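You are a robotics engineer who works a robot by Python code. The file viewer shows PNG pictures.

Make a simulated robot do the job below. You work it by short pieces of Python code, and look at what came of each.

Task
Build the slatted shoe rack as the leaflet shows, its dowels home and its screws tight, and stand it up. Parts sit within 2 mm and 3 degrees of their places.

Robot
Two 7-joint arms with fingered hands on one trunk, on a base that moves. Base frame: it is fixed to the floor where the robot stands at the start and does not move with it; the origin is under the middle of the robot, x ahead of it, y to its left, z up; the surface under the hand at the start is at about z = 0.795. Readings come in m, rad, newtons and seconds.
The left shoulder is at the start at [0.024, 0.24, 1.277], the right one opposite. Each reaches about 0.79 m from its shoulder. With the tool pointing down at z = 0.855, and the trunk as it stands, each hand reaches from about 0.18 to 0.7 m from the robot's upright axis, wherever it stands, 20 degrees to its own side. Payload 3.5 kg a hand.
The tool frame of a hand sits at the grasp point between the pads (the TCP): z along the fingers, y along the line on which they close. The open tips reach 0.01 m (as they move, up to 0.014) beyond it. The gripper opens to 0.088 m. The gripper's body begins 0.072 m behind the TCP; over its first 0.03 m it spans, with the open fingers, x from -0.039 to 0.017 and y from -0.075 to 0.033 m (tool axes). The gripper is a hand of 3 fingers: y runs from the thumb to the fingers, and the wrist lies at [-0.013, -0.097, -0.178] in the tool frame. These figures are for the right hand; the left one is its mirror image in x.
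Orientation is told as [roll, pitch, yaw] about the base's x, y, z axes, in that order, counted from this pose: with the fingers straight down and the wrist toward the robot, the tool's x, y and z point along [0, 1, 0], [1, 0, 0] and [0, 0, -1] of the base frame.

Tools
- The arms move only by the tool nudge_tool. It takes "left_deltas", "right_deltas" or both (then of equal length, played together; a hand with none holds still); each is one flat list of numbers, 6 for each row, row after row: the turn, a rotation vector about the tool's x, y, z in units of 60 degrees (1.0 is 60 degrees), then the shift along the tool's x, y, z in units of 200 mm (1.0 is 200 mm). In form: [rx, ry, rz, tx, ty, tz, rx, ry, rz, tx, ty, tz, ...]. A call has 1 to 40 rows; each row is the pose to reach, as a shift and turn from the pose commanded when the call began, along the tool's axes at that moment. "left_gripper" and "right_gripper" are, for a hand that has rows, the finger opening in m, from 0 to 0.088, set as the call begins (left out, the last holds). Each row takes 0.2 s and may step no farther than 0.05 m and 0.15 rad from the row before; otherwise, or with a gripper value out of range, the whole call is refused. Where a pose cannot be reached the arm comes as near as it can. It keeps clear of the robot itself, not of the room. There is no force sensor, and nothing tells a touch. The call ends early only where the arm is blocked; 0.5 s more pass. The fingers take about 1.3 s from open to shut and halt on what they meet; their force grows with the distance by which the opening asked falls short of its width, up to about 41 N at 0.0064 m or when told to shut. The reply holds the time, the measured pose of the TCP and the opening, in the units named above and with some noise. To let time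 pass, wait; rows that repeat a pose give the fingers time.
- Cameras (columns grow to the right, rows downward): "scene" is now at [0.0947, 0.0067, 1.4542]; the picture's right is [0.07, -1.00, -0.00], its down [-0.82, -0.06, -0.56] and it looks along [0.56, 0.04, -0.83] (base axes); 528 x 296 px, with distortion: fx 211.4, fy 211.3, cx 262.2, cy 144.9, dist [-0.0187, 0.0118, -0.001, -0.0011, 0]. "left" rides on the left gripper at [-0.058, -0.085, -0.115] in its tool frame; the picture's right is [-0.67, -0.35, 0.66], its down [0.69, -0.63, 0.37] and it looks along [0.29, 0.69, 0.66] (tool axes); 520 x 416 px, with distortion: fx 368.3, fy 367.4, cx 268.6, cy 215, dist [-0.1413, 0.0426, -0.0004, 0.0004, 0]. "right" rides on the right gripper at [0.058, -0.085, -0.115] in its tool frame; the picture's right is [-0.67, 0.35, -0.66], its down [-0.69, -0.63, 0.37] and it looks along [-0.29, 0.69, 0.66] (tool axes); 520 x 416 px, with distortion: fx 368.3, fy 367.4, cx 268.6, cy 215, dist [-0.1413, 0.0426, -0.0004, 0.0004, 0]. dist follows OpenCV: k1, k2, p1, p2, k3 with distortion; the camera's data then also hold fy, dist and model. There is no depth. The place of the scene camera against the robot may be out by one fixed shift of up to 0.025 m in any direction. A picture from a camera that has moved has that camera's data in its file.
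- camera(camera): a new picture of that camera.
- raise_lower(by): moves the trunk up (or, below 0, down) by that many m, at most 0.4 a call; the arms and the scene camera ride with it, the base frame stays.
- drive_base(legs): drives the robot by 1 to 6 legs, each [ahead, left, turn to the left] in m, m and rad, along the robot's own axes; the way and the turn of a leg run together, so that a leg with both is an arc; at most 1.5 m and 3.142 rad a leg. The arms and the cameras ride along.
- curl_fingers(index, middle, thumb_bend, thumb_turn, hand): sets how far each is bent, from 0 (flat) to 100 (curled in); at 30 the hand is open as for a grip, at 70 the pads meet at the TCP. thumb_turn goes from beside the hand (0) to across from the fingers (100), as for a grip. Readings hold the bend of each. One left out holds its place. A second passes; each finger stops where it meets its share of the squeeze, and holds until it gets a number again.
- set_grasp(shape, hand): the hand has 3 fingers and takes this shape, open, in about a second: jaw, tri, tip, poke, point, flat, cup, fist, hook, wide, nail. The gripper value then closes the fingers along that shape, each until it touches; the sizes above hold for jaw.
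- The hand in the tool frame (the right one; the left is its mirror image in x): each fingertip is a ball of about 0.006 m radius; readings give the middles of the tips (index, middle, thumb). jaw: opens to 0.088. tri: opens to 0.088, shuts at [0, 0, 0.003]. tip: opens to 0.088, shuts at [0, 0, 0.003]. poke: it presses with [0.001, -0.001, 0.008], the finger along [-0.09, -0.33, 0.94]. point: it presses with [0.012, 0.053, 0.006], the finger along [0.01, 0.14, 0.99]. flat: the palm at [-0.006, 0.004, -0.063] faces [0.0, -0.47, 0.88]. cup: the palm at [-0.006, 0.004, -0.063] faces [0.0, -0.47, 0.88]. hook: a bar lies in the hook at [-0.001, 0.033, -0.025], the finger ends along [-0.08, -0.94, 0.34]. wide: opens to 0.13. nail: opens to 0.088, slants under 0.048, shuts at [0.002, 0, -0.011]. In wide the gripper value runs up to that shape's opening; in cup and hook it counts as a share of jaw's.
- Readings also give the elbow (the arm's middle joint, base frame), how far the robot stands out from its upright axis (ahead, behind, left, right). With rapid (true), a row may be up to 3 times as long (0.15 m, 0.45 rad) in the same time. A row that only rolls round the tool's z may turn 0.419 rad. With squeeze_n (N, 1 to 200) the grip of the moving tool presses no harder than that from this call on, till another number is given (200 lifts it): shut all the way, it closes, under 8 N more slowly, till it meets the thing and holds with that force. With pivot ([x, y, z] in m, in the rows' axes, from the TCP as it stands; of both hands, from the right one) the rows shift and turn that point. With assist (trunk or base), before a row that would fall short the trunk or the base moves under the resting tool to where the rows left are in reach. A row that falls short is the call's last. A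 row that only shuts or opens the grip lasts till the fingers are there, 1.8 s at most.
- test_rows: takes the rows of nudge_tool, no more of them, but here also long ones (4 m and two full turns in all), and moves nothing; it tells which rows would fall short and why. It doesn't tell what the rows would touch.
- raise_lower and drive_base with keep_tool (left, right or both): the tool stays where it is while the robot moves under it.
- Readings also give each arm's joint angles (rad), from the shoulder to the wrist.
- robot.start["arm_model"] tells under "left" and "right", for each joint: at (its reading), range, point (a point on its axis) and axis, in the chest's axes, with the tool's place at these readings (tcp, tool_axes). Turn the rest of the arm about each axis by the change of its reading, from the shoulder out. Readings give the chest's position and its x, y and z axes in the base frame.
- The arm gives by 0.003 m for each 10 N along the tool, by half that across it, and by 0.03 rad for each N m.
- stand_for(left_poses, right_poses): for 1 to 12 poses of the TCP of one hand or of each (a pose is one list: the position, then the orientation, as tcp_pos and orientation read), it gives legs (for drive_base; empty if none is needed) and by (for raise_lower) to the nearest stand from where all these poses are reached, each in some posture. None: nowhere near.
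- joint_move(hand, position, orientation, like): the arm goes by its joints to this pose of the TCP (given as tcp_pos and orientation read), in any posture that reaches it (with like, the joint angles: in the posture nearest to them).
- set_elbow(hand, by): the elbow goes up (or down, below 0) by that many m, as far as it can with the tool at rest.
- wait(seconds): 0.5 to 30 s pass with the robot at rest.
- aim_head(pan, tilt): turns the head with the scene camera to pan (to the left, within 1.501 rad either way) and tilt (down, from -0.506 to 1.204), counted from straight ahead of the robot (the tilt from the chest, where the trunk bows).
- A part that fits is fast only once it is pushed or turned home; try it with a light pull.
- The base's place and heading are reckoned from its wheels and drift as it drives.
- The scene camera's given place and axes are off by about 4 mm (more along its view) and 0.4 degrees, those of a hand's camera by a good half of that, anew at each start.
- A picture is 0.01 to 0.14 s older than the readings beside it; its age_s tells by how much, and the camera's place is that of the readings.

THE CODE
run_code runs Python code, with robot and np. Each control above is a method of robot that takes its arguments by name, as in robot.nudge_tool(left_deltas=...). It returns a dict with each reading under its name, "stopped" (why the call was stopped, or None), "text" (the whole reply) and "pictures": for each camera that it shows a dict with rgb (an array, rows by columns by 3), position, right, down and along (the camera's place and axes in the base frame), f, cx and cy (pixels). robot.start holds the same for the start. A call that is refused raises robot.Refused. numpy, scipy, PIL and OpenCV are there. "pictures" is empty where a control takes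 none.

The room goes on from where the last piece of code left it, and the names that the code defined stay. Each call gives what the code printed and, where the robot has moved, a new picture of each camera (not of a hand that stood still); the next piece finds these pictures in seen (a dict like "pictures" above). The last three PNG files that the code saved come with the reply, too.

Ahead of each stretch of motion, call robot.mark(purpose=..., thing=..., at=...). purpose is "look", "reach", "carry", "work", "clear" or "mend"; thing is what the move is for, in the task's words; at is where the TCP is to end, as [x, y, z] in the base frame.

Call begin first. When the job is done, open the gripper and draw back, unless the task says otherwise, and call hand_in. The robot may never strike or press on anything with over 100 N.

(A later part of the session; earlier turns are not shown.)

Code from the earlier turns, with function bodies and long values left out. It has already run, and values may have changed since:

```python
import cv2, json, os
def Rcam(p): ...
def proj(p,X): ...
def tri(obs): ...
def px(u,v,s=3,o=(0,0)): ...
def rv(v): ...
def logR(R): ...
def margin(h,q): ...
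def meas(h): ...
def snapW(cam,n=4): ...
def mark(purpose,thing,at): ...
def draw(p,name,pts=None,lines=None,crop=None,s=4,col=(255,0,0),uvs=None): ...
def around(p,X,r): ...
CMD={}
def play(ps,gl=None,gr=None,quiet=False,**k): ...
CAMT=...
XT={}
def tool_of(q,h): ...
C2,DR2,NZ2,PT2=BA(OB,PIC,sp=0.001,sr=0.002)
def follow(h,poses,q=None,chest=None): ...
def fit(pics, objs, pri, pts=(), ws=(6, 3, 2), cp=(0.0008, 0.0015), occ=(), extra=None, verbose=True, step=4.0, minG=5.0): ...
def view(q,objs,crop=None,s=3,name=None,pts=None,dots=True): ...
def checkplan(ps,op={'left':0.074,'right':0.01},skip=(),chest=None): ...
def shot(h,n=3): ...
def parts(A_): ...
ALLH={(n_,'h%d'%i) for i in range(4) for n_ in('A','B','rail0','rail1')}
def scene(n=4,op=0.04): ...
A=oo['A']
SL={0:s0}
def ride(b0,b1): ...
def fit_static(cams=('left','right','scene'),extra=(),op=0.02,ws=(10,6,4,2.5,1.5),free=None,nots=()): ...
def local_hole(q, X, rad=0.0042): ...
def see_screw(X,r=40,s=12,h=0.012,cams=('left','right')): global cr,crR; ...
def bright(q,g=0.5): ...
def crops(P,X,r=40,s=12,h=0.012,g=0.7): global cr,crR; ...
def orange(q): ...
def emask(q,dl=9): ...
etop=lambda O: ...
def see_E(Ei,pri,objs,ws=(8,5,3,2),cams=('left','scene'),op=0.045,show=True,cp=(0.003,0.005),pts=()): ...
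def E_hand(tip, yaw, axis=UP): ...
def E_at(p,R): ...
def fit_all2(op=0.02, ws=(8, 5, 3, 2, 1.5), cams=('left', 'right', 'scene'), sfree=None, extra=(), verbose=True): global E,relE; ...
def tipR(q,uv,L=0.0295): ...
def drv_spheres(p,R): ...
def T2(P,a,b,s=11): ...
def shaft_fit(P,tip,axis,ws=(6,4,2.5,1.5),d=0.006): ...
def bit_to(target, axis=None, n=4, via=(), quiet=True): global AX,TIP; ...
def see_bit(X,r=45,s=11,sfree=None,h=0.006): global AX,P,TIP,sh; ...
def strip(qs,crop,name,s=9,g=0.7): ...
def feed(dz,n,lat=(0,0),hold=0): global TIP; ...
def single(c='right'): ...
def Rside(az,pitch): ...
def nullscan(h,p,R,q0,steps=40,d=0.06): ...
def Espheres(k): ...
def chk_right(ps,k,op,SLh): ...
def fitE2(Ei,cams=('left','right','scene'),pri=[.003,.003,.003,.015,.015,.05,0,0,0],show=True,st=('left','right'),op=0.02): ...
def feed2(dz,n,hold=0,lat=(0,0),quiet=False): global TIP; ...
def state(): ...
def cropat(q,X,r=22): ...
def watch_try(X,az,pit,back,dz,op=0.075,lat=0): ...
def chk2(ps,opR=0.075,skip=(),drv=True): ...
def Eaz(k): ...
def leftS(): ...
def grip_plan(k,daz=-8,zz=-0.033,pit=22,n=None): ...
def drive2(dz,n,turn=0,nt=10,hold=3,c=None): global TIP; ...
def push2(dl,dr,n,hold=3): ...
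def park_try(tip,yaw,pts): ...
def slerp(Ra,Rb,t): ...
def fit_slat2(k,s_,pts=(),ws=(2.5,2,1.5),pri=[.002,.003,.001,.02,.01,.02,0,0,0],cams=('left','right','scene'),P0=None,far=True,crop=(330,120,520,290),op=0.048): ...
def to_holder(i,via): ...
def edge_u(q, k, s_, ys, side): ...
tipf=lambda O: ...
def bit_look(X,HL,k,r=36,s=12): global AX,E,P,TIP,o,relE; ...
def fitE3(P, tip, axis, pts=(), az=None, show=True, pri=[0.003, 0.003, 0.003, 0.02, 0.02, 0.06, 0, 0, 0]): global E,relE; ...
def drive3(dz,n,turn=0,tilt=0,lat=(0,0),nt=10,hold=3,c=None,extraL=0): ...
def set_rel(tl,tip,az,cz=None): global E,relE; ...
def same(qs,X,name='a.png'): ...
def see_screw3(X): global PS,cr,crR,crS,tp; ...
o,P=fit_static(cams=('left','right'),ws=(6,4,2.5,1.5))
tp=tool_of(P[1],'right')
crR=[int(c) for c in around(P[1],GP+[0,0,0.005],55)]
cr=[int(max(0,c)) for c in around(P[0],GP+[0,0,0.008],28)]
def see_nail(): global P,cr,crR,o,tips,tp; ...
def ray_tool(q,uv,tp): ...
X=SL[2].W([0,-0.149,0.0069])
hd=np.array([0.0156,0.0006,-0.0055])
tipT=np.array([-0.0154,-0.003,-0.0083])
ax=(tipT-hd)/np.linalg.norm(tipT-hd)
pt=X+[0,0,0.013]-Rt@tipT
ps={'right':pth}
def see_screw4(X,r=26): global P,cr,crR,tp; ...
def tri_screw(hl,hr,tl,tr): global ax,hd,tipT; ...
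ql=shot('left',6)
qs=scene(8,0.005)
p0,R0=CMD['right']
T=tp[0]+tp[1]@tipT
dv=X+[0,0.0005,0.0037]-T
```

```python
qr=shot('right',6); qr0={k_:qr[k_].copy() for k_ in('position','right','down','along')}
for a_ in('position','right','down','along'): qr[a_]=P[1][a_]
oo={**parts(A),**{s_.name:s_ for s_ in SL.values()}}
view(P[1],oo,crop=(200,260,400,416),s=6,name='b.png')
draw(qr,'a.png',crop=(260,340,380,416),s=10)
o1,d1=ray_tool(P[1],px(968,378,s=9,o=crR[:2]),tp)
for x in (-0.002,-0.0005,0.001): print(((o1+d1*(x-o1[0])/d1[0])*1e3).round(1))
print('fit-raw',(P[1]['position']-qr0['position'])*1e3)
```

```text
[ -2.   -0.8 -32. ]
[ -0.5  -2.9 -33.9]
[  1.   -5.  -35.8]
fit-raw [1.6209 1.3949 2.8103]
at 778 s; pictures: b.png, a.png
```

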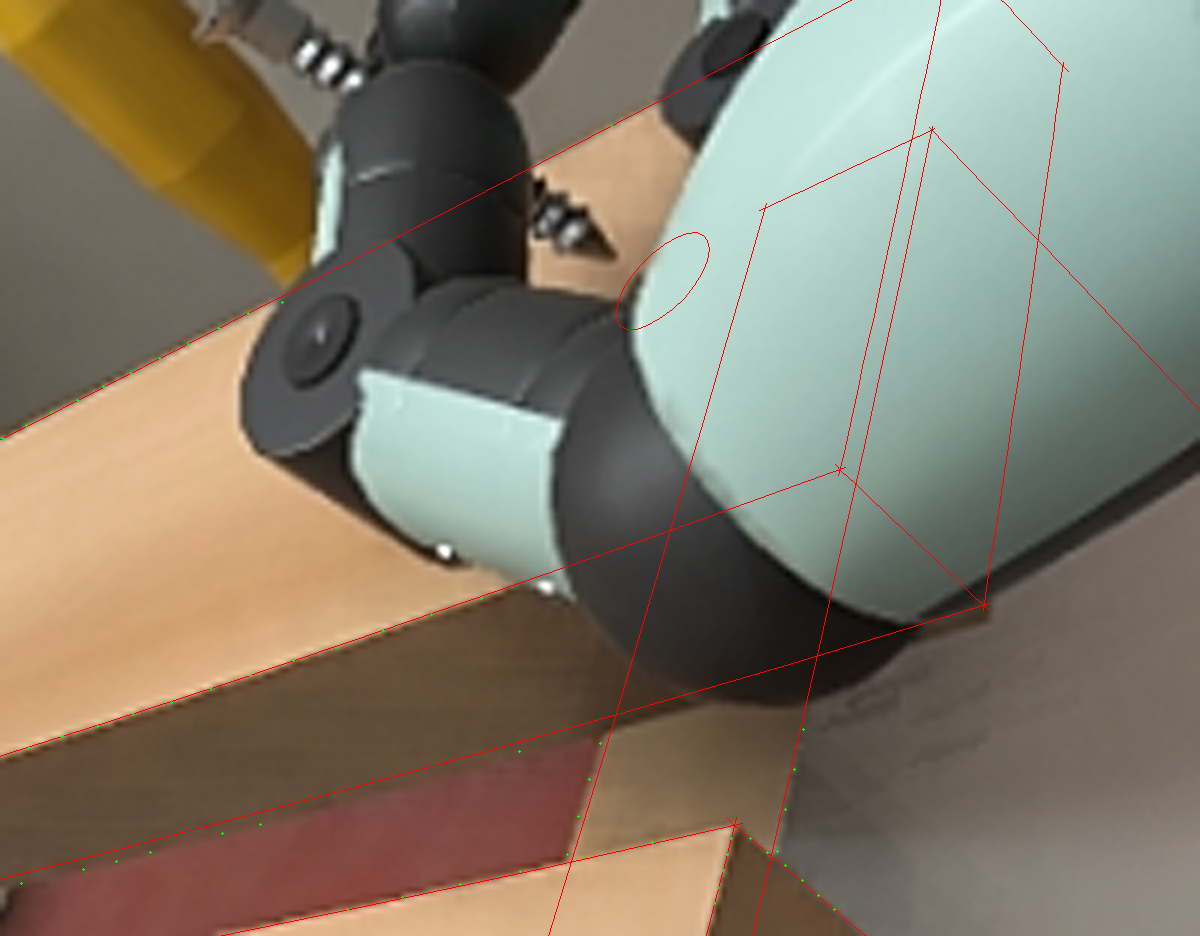

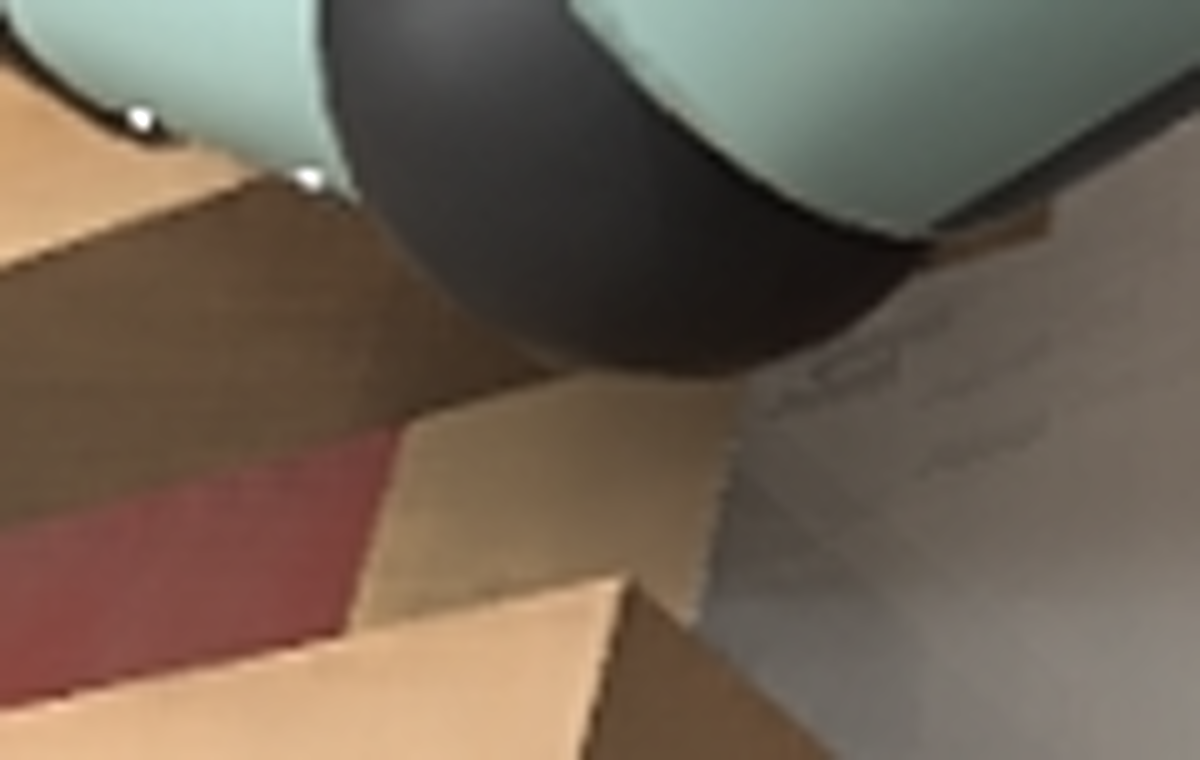

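```python
ql=shot('left',16)
for a_ in('position','right','down','along'): ql[a_]=P[0][a_]
im=ql['rgb'].astype(np.float32); c_=im[cr[1]+14:cr[1]+46,cr[0]+14:cr[0]+46]
big=cv2.resize(c_,None,fx=30,fy=30,interpolation=cv2.INTER_CUBIC)
ch=(big[...,2]+4)/(big[...,0]+4); ch=np.clip((ch-0.5)/(1.1-0.5),0,1)*255
from PIL import Image
Image.fromarray(np.c_[np.clip((big/140)**0.8*255,0,255).astype(np.uint8).reshape(960,-1),np.repeat(ch[...,None],3,2).astype(np.uint8).reshape(960,-1)].reshape(960,1920,3)).resize((1440,720)).save('a.png')
tri_screw((378,392),(207,313),(592,612),(793,705))
print(proj(P[0],np.array([X,X+[0.001,0,0],X+[0,0.001,0],X+[0,0,0.001]])),cr)
```

```text
head [-1.1  8.1 34.6] [0.0001, 0.0001] tip [-0.7  0.5  3.7] [0.0002, 0.0002] len 0.0319
tool: head [15.4 -0.3 -1.3] tip [-15.   -1.3 -10.7] axis W [ 0.012 -0.237 -0.971]
[[339.5783  54.4122]
 [338.9791  54.8472]
 [339.7093  54.8187]
 [339.1743  53.9449]] [306, 19, 358, 71]
at 778 s; pictures: a.png
```

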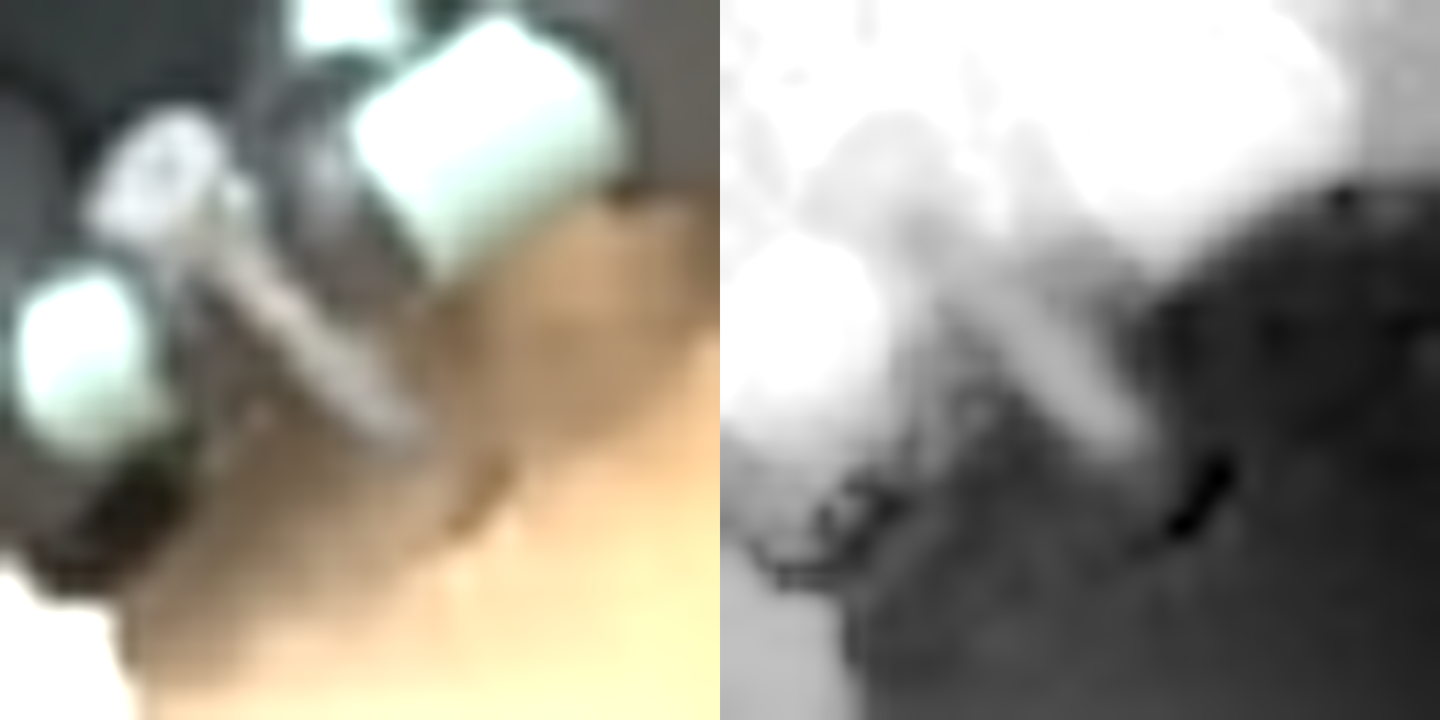

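```python
def sim2d(tilt,h,off,mu,sink,blunt,w0=0.0,T=0.25,rh=2.1e-3):
    # my own plane model of a screw let go over a hole; arrays run over cases. x: along v, y: up
    n=len(tilt); L=0.031; r=1.8e-3; m=2.4e-3; I=m*L*L/11; cg=0.0175
    th=np.radians(tilt).copy(); a=np.c_[np.sin(th),np.cos(th)]; p=np.c_[off,h]+a*cg; v=np.zeros((n,2)); w=np.zeros(n)+w0
    k=4000.; c=2.0; dt=2e-5
    prof=[(0,0),(0.0032,r),(0.029,r),(0.031,0.004)] if not blunt else [(0,0),(0.00025,0.0009),(0.0009,0.00156),(0.0018,r),(0.029,r),(0.031,0.004)]
    S=np.array([q_[0] for q_ in prof]); Rr=np.array([q_[1] for q_ in prof])
    V=[(0.,0.)]+[(s_,sg*r_) for s_,r_ in prof[1:] for sg in(1,-1)]
    for it in range(int(T/dt)):
        a=np.c_[np.sin(th),np.cos(th)]; b=np.c_[np.cos(th),-np.sin(th)]; F=np.zeros((n,2)); F[:,1]-=m*9.81; M=np.zeros(n)
        def add(X,N,d):
            nonlocal F,M
            on=d>0
            if not on.any(): return
            rr=X-p; u=v+np.c_[w*rr[:,1],-w*rr[:,0]]; un=(u*N).sum(1); Tt=np.c_[-N[:,1],N[:,0]]; ut=(u*Tt).sum(1)
            fn=np.where(on,np.maximum(k*d-c*un,0),0); ft=-np.clip(8*ut,-mu*fn,mu*fn); f=N*fn[:,None]+Tt*ft[:,None]
            F+=f; M+=rr[:,1]*f[:,0]-rr[:,0]*f[:,1]
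        for s_,r_ in V:
            X=p+a*(s_-cg)+b*r_; ax_=np.abs(X[:,0]); sg=np.sign(X[:,0])
            d=np.c_[-X[:,1],ax_-rh,((ax_-rh-sink)-X[:,1])/2**.5]; i=d.argmin(1)
            N=np.where((i==0)[:,None],[0,1.],np.where((i==1)[:,None],np.c_[-sg,0*sg],np.c_[-sg,1+0*sg]/2**.5)); add(X,N,d.min(1))
            if s_==0: add(X,np.tile([0,1.],(n,1)),-0.0138-X[:,1])
        for cx,cy in ((rh,-sink),(-rh,-sink),(rh+sink,0),(-rh-sink,0))[:4 if sink else 2]:
            X=np.tile([cx,cy],(n,1)); s_=((X-p)*a).sum(1)+cg; l=((X-p)*b).sum(1); rad=np.interp(s_,S,Rr,left=-1,right=-1); j=np.clip(np.searchsorted(S,s_)-1,0,len(S)-2); sl_=(Rr[j+1]-Rr[j])/(S[j+1]-S[j]); nn=np.sqrt(1+sl_**2)
            add(X,(-np.sign(l)[:,None]*b+sl_[:,None]*a)/nn[:,None],(rad-np.abs(l))/nn)
        v+=F/m*dt; w+=M/I*dt; p+=v*dt; th+=w*dt
    tip=p-np.c_[np.sin(th),np.cos(th)]*cg; return tip[:,1]*1e3,np.degrees(th)
cases=[(t_,h_,o_,mu_) for t_,h_ in((14,0.0037),(14,0.0024),(10,0.004),(6,0.0055),(2,0.007)) for o_ in(-0.0015,-0.0005,0.0005,0.0015) for mu_ in(0.3,0.6,1.0)]
C=np.array(cases)
for sink,blunt in((0.002,False),(0.002,True),(0,False),(0,True)):
    y,t_=sim2d(C[:,0],C[:,1],C[:,2],C[:,3],sink,blunt)
    res=np.where(y<-12,'IN',np.where(np.abs(t_)<35,'st','--')).reshape(5,4,3)
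    print('sink',sink,'blunt',blunt)
    for i in range(5): print('  ',C[i*12,:2],[' '.join(r_) for r_ in res[i]])
```

```text
sink 0.002 blunt False
   [14.      0.0037] ['IN IN st', 'IN IN IN', 'IN st st', 'st st st']
   [14.      0.0024] ['IN IN st', 'IN IN IN', 'IN st st', 'st st st']
   [10.     0.004] ['IN IN IN', 'IN IN IN', 'IN st st', 'IN st st']
   [6.     0.0055] ['IN IN IN', 'IN IN IN', 'IN IN st', 'IN IN st']
   [2.    0.007] ['IN IN IN', 'IN IN IN', 'IN IN IN', 'IN IN IN']
sink 0.002 blunt True
   [14.      0.0037] ['IN st --', 'IN IN IN', 'IN st --', '-- -- --']
   [14.      0.0024] ['IN st st', 'IN IN IN', 'IN st st', 'st -- st']
   [10.     0.004] ['IN IN st', 'IN IN IN', 'IN IN st', 'IN st st']
   [6.     0.0055] ['IN IN IN', 'IN IN IN', 'IN IN IN', 'IN st st']
   [2.    0.007] ['IN IN IN', 'IN IN IN', 'IN IN IN', 'IN IN IN']
sink 0 blunt False
   [14.      0.0037] ['IN IN st', 'IN IN IN', 'IN st st', 'st st st']
   [14.      0.0024] ['IN IN st', 'IN IN IN', 'IN st st', 'st st st']
   [10.     0.004] ['IN IN IN', 'IN IN IN', 'IN st st', 'IN st st']
   [6.     0.0055] ['IN IN IN', 'IN IN IN', 'IN IN st', 'IN IN st']
   [2.    0.007] ['IN IN IN', 'IN IN IN', 'IN IN IN', 'IN IN IN']
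sink 0 blunt True
   [14.      0.0037] ['IN st --', 'IN IN IN', 'st st --', '-- -- --']
   [14.      0.0024] ['IN st --', 'IN IN st', 'st st st', '-- -- --']
   [10.     0.004] ['IN IN --', 'IN IN IN', 'IN IN st', '-- st st']
   [6.     0.0055] ['IN -- --', 'IN IN IN', 'IN IN IN', '-- -- --']
   [2.    0.007] ['-- -- --', 'IN IN IN', 'IN IN IN', '-- -- --']
at 778 s; pictures: none, as the robot has not moved
```

```python
p0,R0=CMD['right']; T=X+np.array([-0.0007,0.0005,0.0037]); Tg=X+np.array([0,0.0002,0.0066])
w=np.array([np.radians(12),0,0])
axW=np.array([0.012,-0.237,-0.971]); print(rv(w)@axW)
# the TCP's true place, from the point's place and its place in the hand
tipB=np.array([-0.0143,-0.0023,-0.0118]); arm=tp[1]@tipB
rws=[(p0+(Tg-T)*min(1,f*1.3)+arm-rv(w*f)@arm,rv(w*f)@R0) for f in (0.15,0.45,0.8,1.0)]
ps={'right':rws}; checkplan(ps,op={'left':0.04,'right':0.002})
print(margin('right',follow('right',rws)[0][-1]))
```

```text
[ 0.012  -0.0299 -0.9991]
right ik err 0.0 max dq [0.   0.04 0.03 0.04 0.06 0.06 0.01] end [ 0.15  0.35 -0.16  1.38  2.69 -0.92 -0.1 ] [(4, 's2'), (4, 's2'), (4, 's2'), (4, 's2')]
every row is in reach
0.17560683459636195
at 778 s; pictures: scene
```

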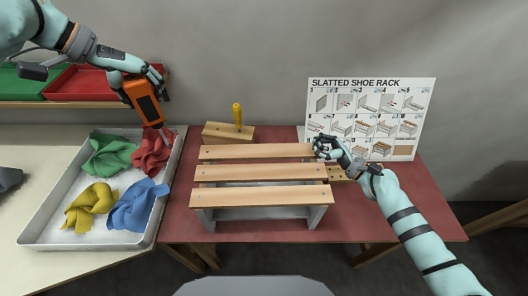

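```python
m0=meas('right')
play(ps); m1=meas('right')
print('FK tip move',((m1[0]+m1[1]@tipB)-(m0[0]+m0[1]@tipB))*1e3,logR(m1[1]@m0[1].T))
state(); see_screw4(X)
```

```text
right n 4 at [0.6083 0.2369 1.0034] err mm [2.2 2.2 0.3] rot [-0.006  0.008 -0.   ] grip 0.0001 q [ 0.13  0.29 -0.08  1.4   2.56 -0.95  0.  ]
["right joints allow a turn about the tool's z of: [2.269, -1.047]"]
FK tip move [ 2.4525 -1.4625  2.533 ] [ 0.2047  0.0012 -0.002 ]
left [0.593  0.6195 1.1641] err [1.4 2.2 1. ] rot [-6.4 -3.7 -1.3] [[-3.3, 20.6, 2.9], [8.7, 19.4, 2.4], [-7.0, -27.0, 3.3]] [56.0, 58.0, 55.0, 96.0]
right [0.6083 0.2369 1.0034] err [2.2 2.2 0.3] rot [-5.9  7.9 -0.1] [[3.7, 3.3, -10.6], [-6.8, -3.0, -48.4], [1.9, -7.7, -12.1]] [76.0, 99.0, 52.0, 100.0]
t 779.1 None
Traceback (most recent call last):
  File "code304", line 5, in fit_static
    q=scene(4,op) if c=='scene' else shot(c,3)
                                     ~~~~^^^^^
  File "code47", line 9, in shot
    q=look(h,n); q['cam']=h; S=[]
  File "code15", line 2, in look
    def look(h,n=4): return cal(snapW(h,n),h)
                            ~~~^^^^^^^^^^^^^^
  File "code13", line 11, in cal
    def cal(p,c): return corr(p,C[c])
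                                ~^^^
IndexError: only integers, slices (`:`), ellipsis (`...`), numpy.newaxis (`None`) and integer or boolean arrays are valid indices
at 779 s; pictures: scene, right
```

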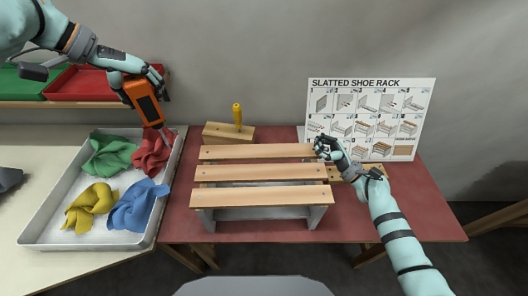

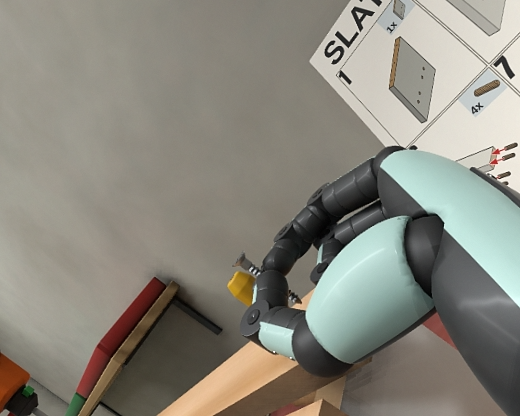

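```python
import types,dis
G_=globals()
users={}
def gl_names(co):
    s=set(i.argval for i in dis.get_instructions(co) if i.opname=='LOAD_GLOBAL')
    for c__ in co.co_consts:
        if isinstance(c__,types.CodeType): s|=gl_names(c__)
    return s
for k_,f in list(G_.items()):
    if isinstance(f,types.FunctionType) and f.__globals__ is G_:
        for n_ in gl_names(f.__code__):
            if n_ in G_ and not callable(G_[n_]) and not isinstance(G_[n_],types.ModuleType): users.setdefault(n_,[]).append(k_)
print({k_:v_[:4] for k_,v_ in users.items()})
print([k_ for k_,v_ in G_.items() if isinstance(v_,dict) and ('left' in v_ or 'scene' in v_ or 'right' in v_) and 'rgb' not in v_])
```

```text
{'robot': ['snap', '_snap', 'mark', 'test'], 'R_DOWN': ['o2R', 'R2o'], 'ARM': ['fk', 'ik', 'margin', 'sols'], 'CH': ['sols', 'arm_spheres', 'follow', 'find_watch'], 'RW': ['toW', 'toB', 'upd', 'meas'], 'LOG': ['upd', 'pic', 'allpics'], 'LAST': ['upd', 'meas', 'play', 'qnow'], 'CMD': ['sync', 'rows', 'plan', 'play'], 'RD': ['RDy'], 'XT': ['vcam', 'tool_of', 'watch'], 'R2': ['vcam', 'watch'], 'PIC': ['ob', 'pic'], 'OB': ['ob'], 'C': ['cal', 'pic'], 'OBS': ['clear', 'checkheld', 'heldclear', 'costB'], 'D': ['watch', 'screw_hand'], 'DR2': ['pic'], 'NZ2': ['pic'], 'R0': ['Rf', 'rail_state', 'both'], 'dR': ['Rf'], 'UP': ['fit_dowel', 'aim_dowel', 'see_dowel', 'rail_home'], 'side': ['show_dowel', 'top_state', 'aim3', 'showd'], 'DPROF': ['dowel_top', 'aim_dowel', 'see_dowel', 'check_in'], 'holder': ['slot', 'see_holder', 'both', 'lev'], 'Rg': ['over_slot', 'grab', 'to_slot', 'to_holder'], 'GR': ['over_slot', 'grab', 'to_slot'], 'ALLH': ['see_holder', 'fit_frame', 'fit_slat', 'fit_static'], 'TIP': ['aim_dowel', 'carry_dowel', 'aim2', 'aim3'], 'TH_': ['thumb_over', 'see_dowel', 'rail_state',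 'top_fit'], 'rail': ['rail_home'], 'Rt': ['rail_home'], 'A': ['rail_home', 'fit_rail', 'rail_state', 'prof'], 'B_': ['rail_home'], 'RB': ['curves'], 'pL': ['both'], 'pe': ['both'], 'Bp': ['both', 'lev', 'refit_tower', 'take'], 'm0': ['both'], 'N01': ['both'], 'mL': ['both'], 'RL': ['both'], 'rl': ['both'], 'allp': ['collect'], 'TB': ['thumbpose'], 'IB': ['tie'], 'XI': ['tie'], 'tR': ['press2', 'press3'], 'tL': ['press2', 'lev', 'press3'], 'RLp': ['press2', 'press3'], 'offL': ['press2', 'press3'], 'pit0': ['press2', 'press3'], 'offR': ['press2', 'press3', 'pushto'], 'RRp': ['press2', 'press3'], 'rl0': ['tieA', 'lev', 'aim4', 'in_check'], 'rel0': ['tieA', 'tie2', 'parts', 'tie3'], 'N3': ['lev', 'refit_tower', 'seeB', 'gapB'], 'qS0': ['press3'], 'dz': ['press3'], 'rl1': ['aim4', 'in_check', 'in_check2', 'refit_tower'], 'TOPS': ['aim4', 'in_check', 'dtop', 'seat'], 'qLw': ['aim4', 'in_check', 'in_check2'], 'dws': ['dtop'], 'Rp': ['seat', 'repress', 'again', 'repress2'], 'P': ['again', 'see_bit', 'bit_look', 'see_nail'], 'rel1': ['tie2', 'parts', 'tie3'], 'slat': ['refit_tower', 'fit_frame'], 'block': ['refit_tower', 'fit_frame'], 'S6': ['refit_tower'], 'BS_loc': ['costB'], 'BIAS': ['seeB', 'set_bias', 'biased', 'gapB'], 'relB0': ['lookB'], 'relB': ['lookB'], 'TT': ['over'], 'Bg': ['over', 'thumb_goal', 'joint_pic'], 'Rt_': ['over'], 'relLB': ['left_gap', 'gap2', 'joint_pic'], 'relBA': ['parts', 'tie3'], 'RPIN': ['hand_of', 'tipstate'], 'PIN': ['hand_of', 'hang'], 'tilt': ['hang'], 'COR': ['tipA'], 'C0': ['tipstate'], 'ph0': ['tipstate'], 'PIN0': ['tipstate'], 'yaw0': ['tipstate'], 'g0': ['tipstate'], 'th0': ['tipstate'], 'sl': ['slat_goal', 'slat_left'], 'PY': ['slat_goal', 'holeW'], 'big': ['fit_slat'], 's0': ['nudge_u'], 'base0': ['chest_mv'], 'SL': ['fit_static', 'fit_all2',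 'fitE2', 'fit_slat2'], 'crR': ['see_screw', 'crops', 'T2', 'see_bit'], 'cr': ['see_screw', 'crops', 'T2', 'see_bit'], 'ZT': ['E_hand', 'fit_all2', 'fitE2', 'tipf'], 'relE': ['E_hand', 'E_at', 'bit_look', 'fitE3'], 'E': ['E_at', 'fit_all2', 'shaft_fit', 'bit_look'], 'AX': ['bit_to', 'see_bit', 'bit_look'], 'sh': ['see_bit'], 'GS': ['to_holder'], 'o': ['bit_look'], 'crS': ['see_screw3'], 'PS': ['see_screw3'], 'hd': ['see_screw3', 'see_screw4', 'tri_screw'], 'tp': ['see_screw3', 'see_nail', 'see_screw4', 'tri_screw'], 'tipT': ['see_screw3', 'see_screw4', 'tri_screw'], 'GP': ['see_nail'], 'ST': ['see_nail'], 'HR': ['see_nail'], 'tips': ['see_nail'], 'zs': ['see_nail'], 'SH': ['see_nail'], 'X': ['tri_screw'], 'ax': ['tri_screw']}
['seen', 'AM', 'ARM', 'ps', 'CMD', 'CAMT', 'GT', 'XT', 'C2', 'qr0', 'BIAS', 'sv', 'psT', 'psC', 'G_']
at 779 s; pictures: none, as the robot has not moved
```

```python
print(C2); print(XT); print(CAMT)
print([k_ for k_ in qr.keys()])
# XT is the calibrated mount: derive the correction from it and the given mount
raw=snapW('right',2)
for h in ('left','right'):
    raw=snapW(h,3); m=meas(h); Mr=m[1].T@Rcam(raw); tr=(raw['position']-m[0])@m[1]
    t,M=XT[h]; print(h,'from XT',((t-tr)@Mr*1e3).round(2),(logR(Mr.T@M)*1e3).round(2),'C2',(np.array(C2[h])*1e3).round(2))
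```

```text
{'left': array([-0.    , -0.0015,  0.001 ,  0.0004,  0.0038, -0.0048]), 'right': array([-0.0016, -0.0002, -0.0017,  0.0033,  0.0002,  0.0031]), 'scene': array([ 0.0205,  0.0075,  0.0125, -0.0064,  0.0006,  0.0001])}
{'left': (array([-0.0575, -0.0843, -0.1143]), array([[-0.6737,  0.683 ,  0.2823],
       [-0.348 , -0.6302,  0.694 ],
       [ 0.6519,  0.3693,  0.6623]])), 'right': (array([ 0.0606, -0.087 , -0.1127]), array([[-0.6721, -0.6841, -0.2834],
       [ 0.3467, -0.6288,  0.6959],
       [-0.6543,  0.3695,  0.6598]]))}
{'left': (array([-0.058, -0.085, -0.115]), array([[-0.6687,  0.6864,  0.2858],
       [-0.3485, -0.6289,  0.695 ],
       [ 0.6568,  0.3652,  0.6597]])), 'right': (array([ 0.058, -0.085, -0.115]), array([[-0.6699, -0.6849, -0.2866],
       [ 0.3486, -0.631 ,  0.693 ],
       [-0.6555,  0.3644,  0.6615]]))}
['position', 'right', 'down', 'along', 'f', 'cx', 'cy', 'fy', 'dist', 'model', 'age_s', 'rgb', 'cam', 'cmd', 'tips', 'hc', 'mask']
left from XT [-2.27 -0.37  1.21] [ 0.14  1.62 -5.33] C2 [-0.   -1.55  0.97  0.37  3.81 -4.85]
right from XT [-4.65 -0.1   2.29] [4.68 1.01 2.99] C2 [-1.59 -0.17 -1.68  3.32  0.23  3.08]
at 779 s; pictures: none, as the robot has not moved
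```

```python
C={k_:np.array(v_).copy() for k_,v_ in C2.items()}
see_screw4(X)
qs=scene(4,0.005); qs['not']=ALLH
_,PS=fit([qs],list(parts(A).values())+list(SL.values()),{},ws=(4,2.5,1.5),minG=3,verbose=False)
print('scene fit shift',(PS[0]['position']-qs['position'])*1e3,logR(Rcam(PS[0])@Rcam(qs).T)*1e3)
print((tp[0]-meas('right')[0])*1e3)
view(P[1],{**parts(A),**{s_.name:s_ for s_ in SL.values()}},crop=(200,260,400,416),s=6,name='c.png')
```

```text
left true-cmd mm [ 0.1  0.4 -0.2] mrad [-9.9 -3.7 -1.8]
right true-cmd mm [ 1.4  1.6 -0.1] mrad [-6.5  7.1 -1.5]
model tip [1.4 1.8 6.7] head [ 0.8  3.  38.6]
scene fit shift [-0.3172 -2.2022  0.2655] [-1.3343  0.543   4.6724]
[-0.7949 -0.5749 -0.4367]
at 779 s; pictures: a.png, b.png, c.png
```

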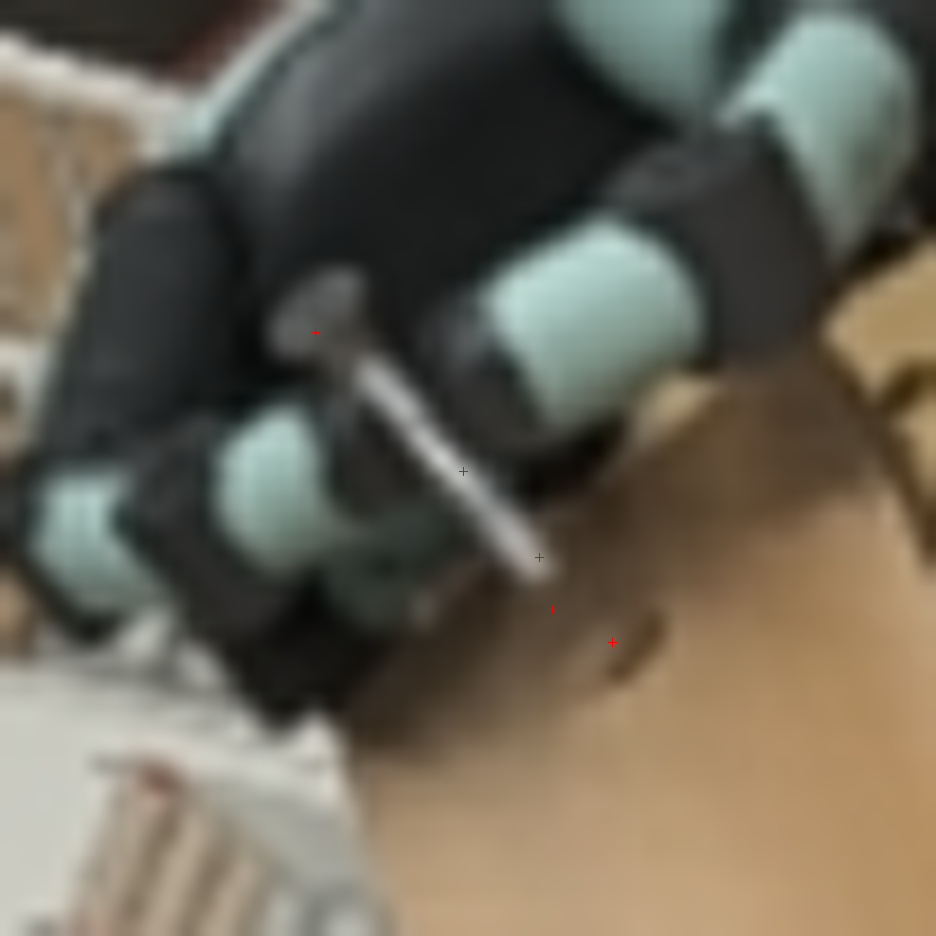

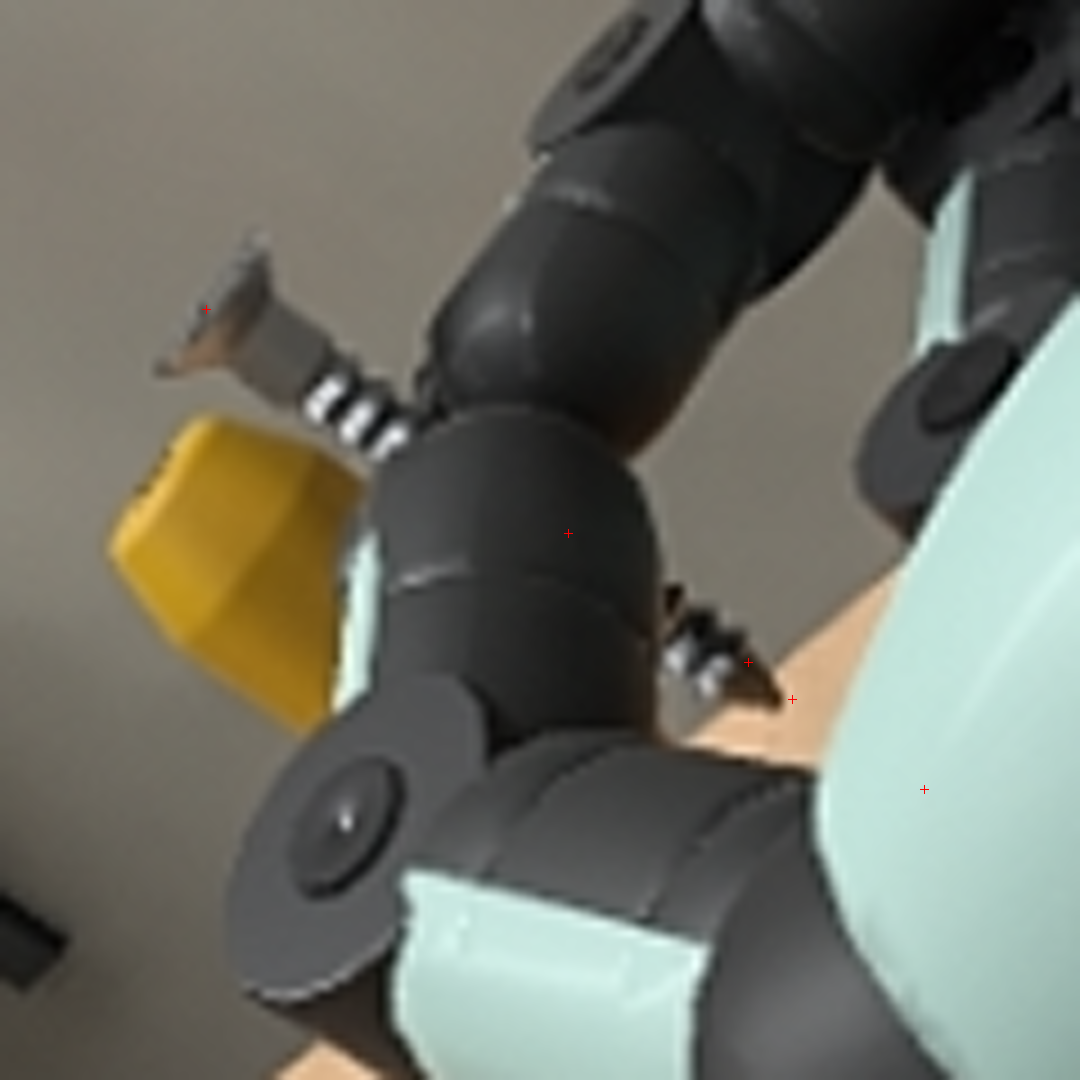

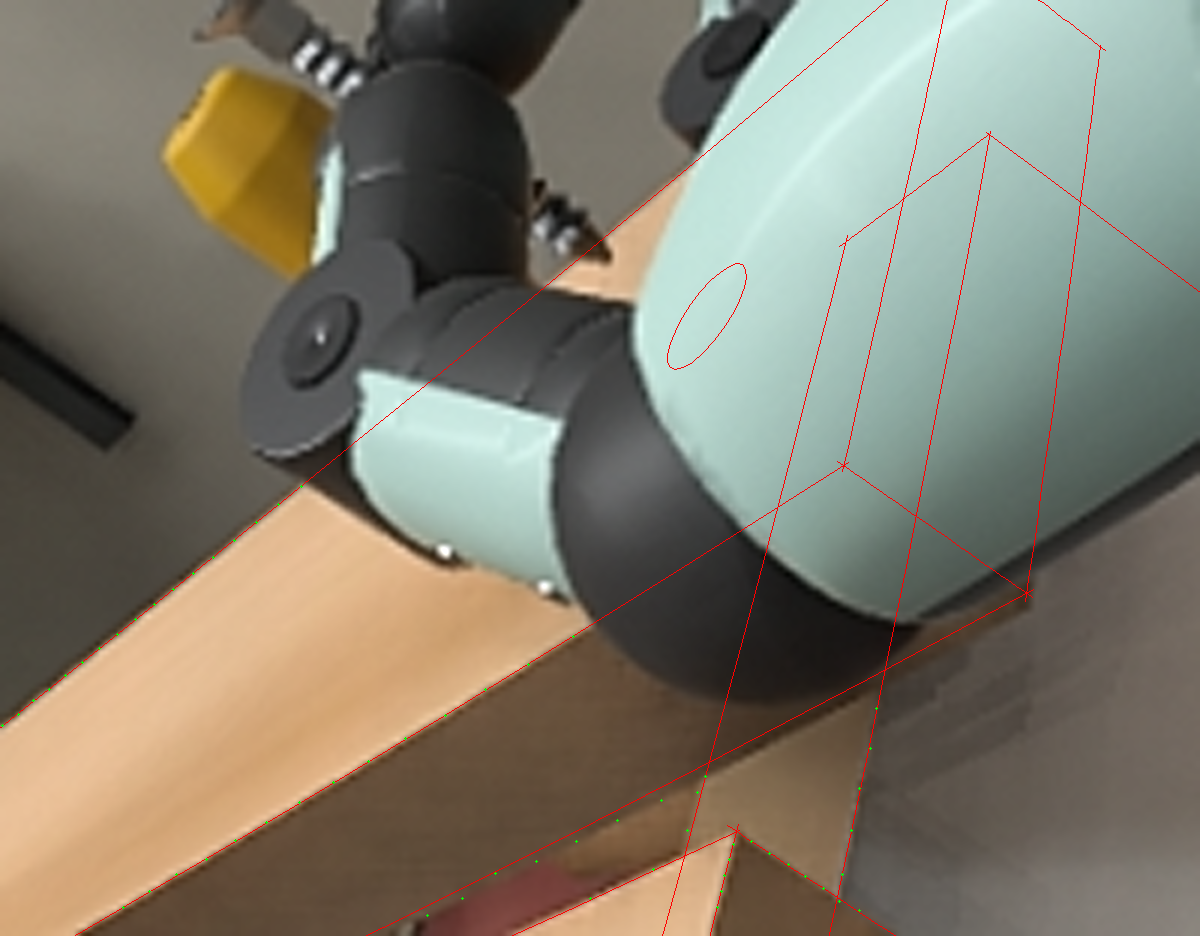

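```python
tri_screw((316,313),(207,310),(562,602),(783,707))
# the hole as the left camera sees it
ql=shot('left',16)
for a_ in('position','right','down','along'): ql[a_]=P[0][a_]
ring=np.array([X+0.0041*np.array([np.cos(t_),np.sin(t_),0]) for t_ in np.linspace(0,2*np.pi,12,endpoint=False)])
ql['rgb']=np.clip(255*(ql['rgb']/200.)**0.8,0,255).astype(np.uint8)
draw(ql,'a.png',crop=(cr[0]+20,cr[1]+20,cr[0]+46,cr[1]+46),s=36,pts=list(ring)+[X,X+[0,0,0.007],X+[0,0,0.014]])
```

```text
head [-0.   1.8 38.9] [0.0003, 0.0003] tip [0.6 1.8 6.9] [0.0002, 0.0002] len 0.0319
tool: head [16.  -1.  -2.4] tip [-14.8  -2.2 -10.7] axis W [ 0.017 -0.    -1.   ]
at 779 s; pictures: a.png
```

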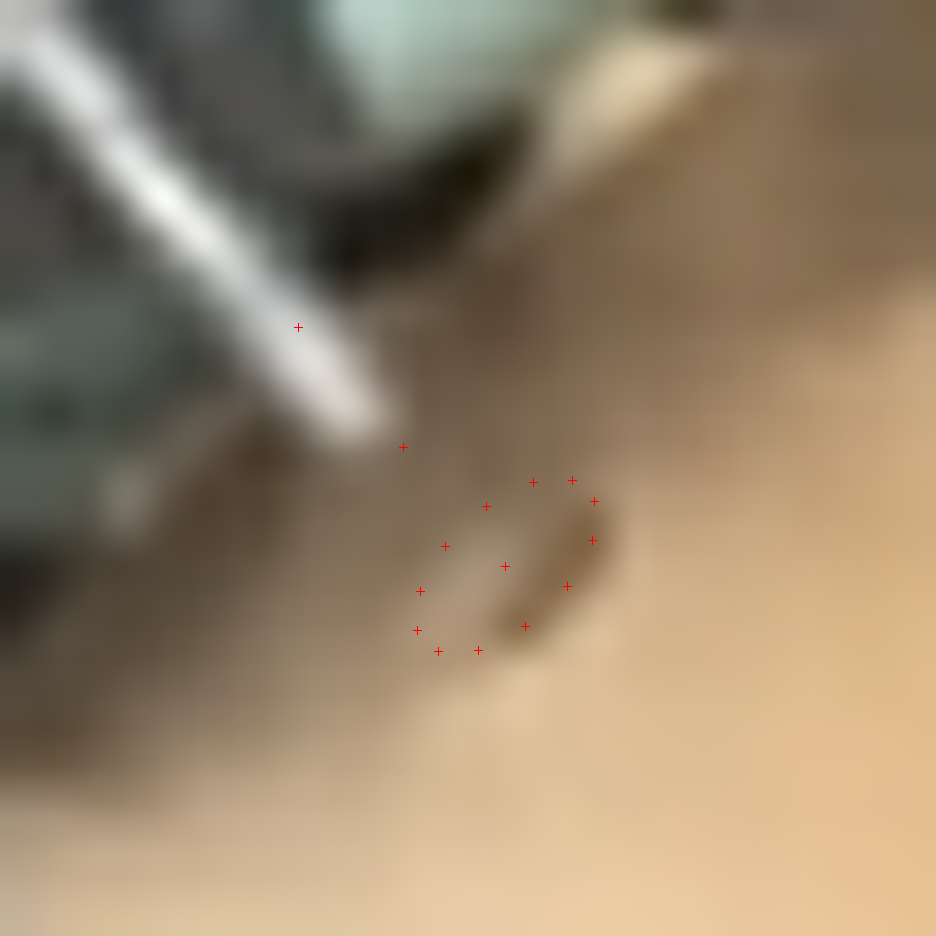

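```python
p0,R0=CMD['right']
play({'right':[(p0+[-0.0004,-0.0013,-0.0004],R0)]})
see_screw4(X)
```

```text
right n 1 at [0.6067 0.2361 1.0027] err mm [-0.4  1.   0.1] rot [-0.007  0.009 -0.   ] grip 0.0001 q [ 0.13  0.28 -0.06  1.39  2.54 -0.97  0.02]
["right joints allow a turn about the tool's z of: [2.269, -1.047]"]
left true-cmd mm [-0.2 -0.3  0.2] mrad [-9.4 -3.7 -1.7]
right true-cmd mm [ 0.7 -0.3 -0.2] mrad [-7.3  6.2 -3.9]
model tip [0.9 0.2 6.3] head [ 0.3  0.2 38.3]
at 779 s; pictures: scene, a.png, b.png
```

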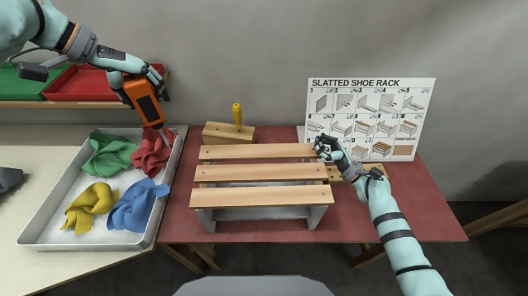

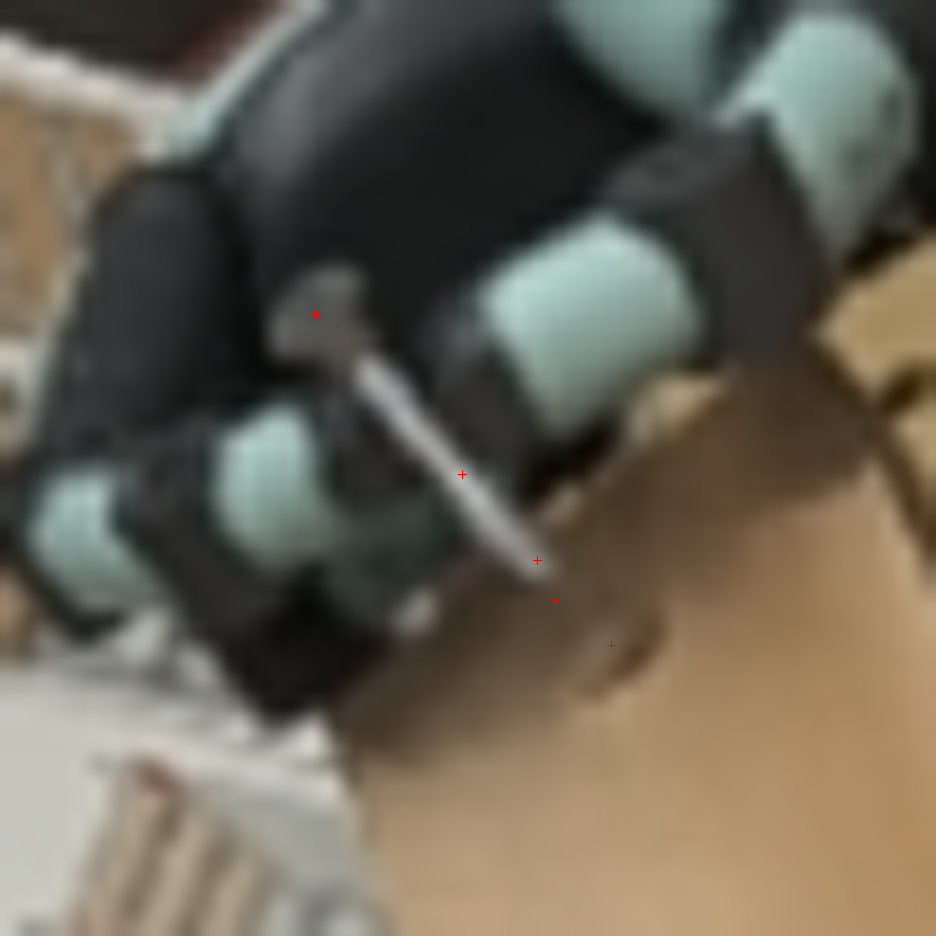

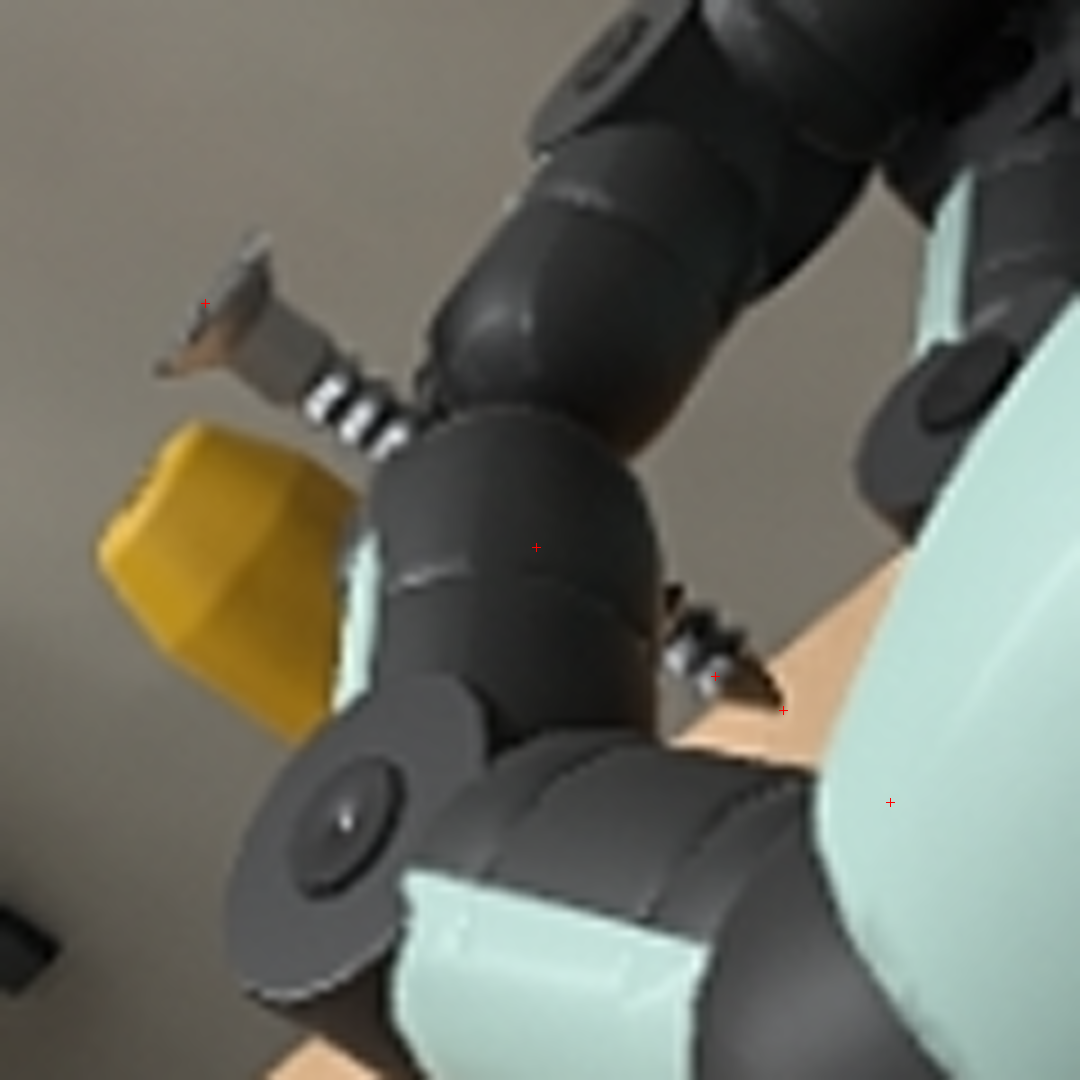

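```python
play({'right':[CMD['right']]},gr=0.026,squeeze_n=14)
state(); see_screw4(X)
```

```text
right n 1 at [0.6068 0.2362 1.0028] err mm [-1.   1.5  0.5] rot [-0.007  0.009 -0.   ] grip 0.0258 q [ 0.13  0.28 -0.06  1.39  2.54 -0.97  0.02]
["right joints allow a turn about the tool's z of: [2.269, -1.047]"]
left [0.593  0.6193 1.1642] err [1.4 1.9 1.2] rot [-6.4 -3.7 -1.3] [[-3.3, 22.0, 3.3], [8.7, 19.4, 2.4], [-7.0, -27.0, 3.3]] [56.0, 57.0, 55.0, 96.0]
right [0.6068 0.2362 1.0028] err [-1.   1.5  0.5] rot [-6.8  9.  -0.2] [[1.0, 18.9, -11.6], [-6.8, -3.6, -40.5], [1.3, -19.3, -11.5]] [70.0, 93.0, 50.0, 100.0]
t 780.8 None
left true-cmd mm [ 0.2  0.  -0.1] mrad [-9.5 -3.4 -1.8]
right true-cmd mm [-0.3 -0.6  0.4] mrad [-7.4  8.6 -3.6]
model tip [ 0.5 -0.4  6.7] head [ 0.  -0.4 38.6]
at 781 s; pictures: scene, right, a.png, b.png
```

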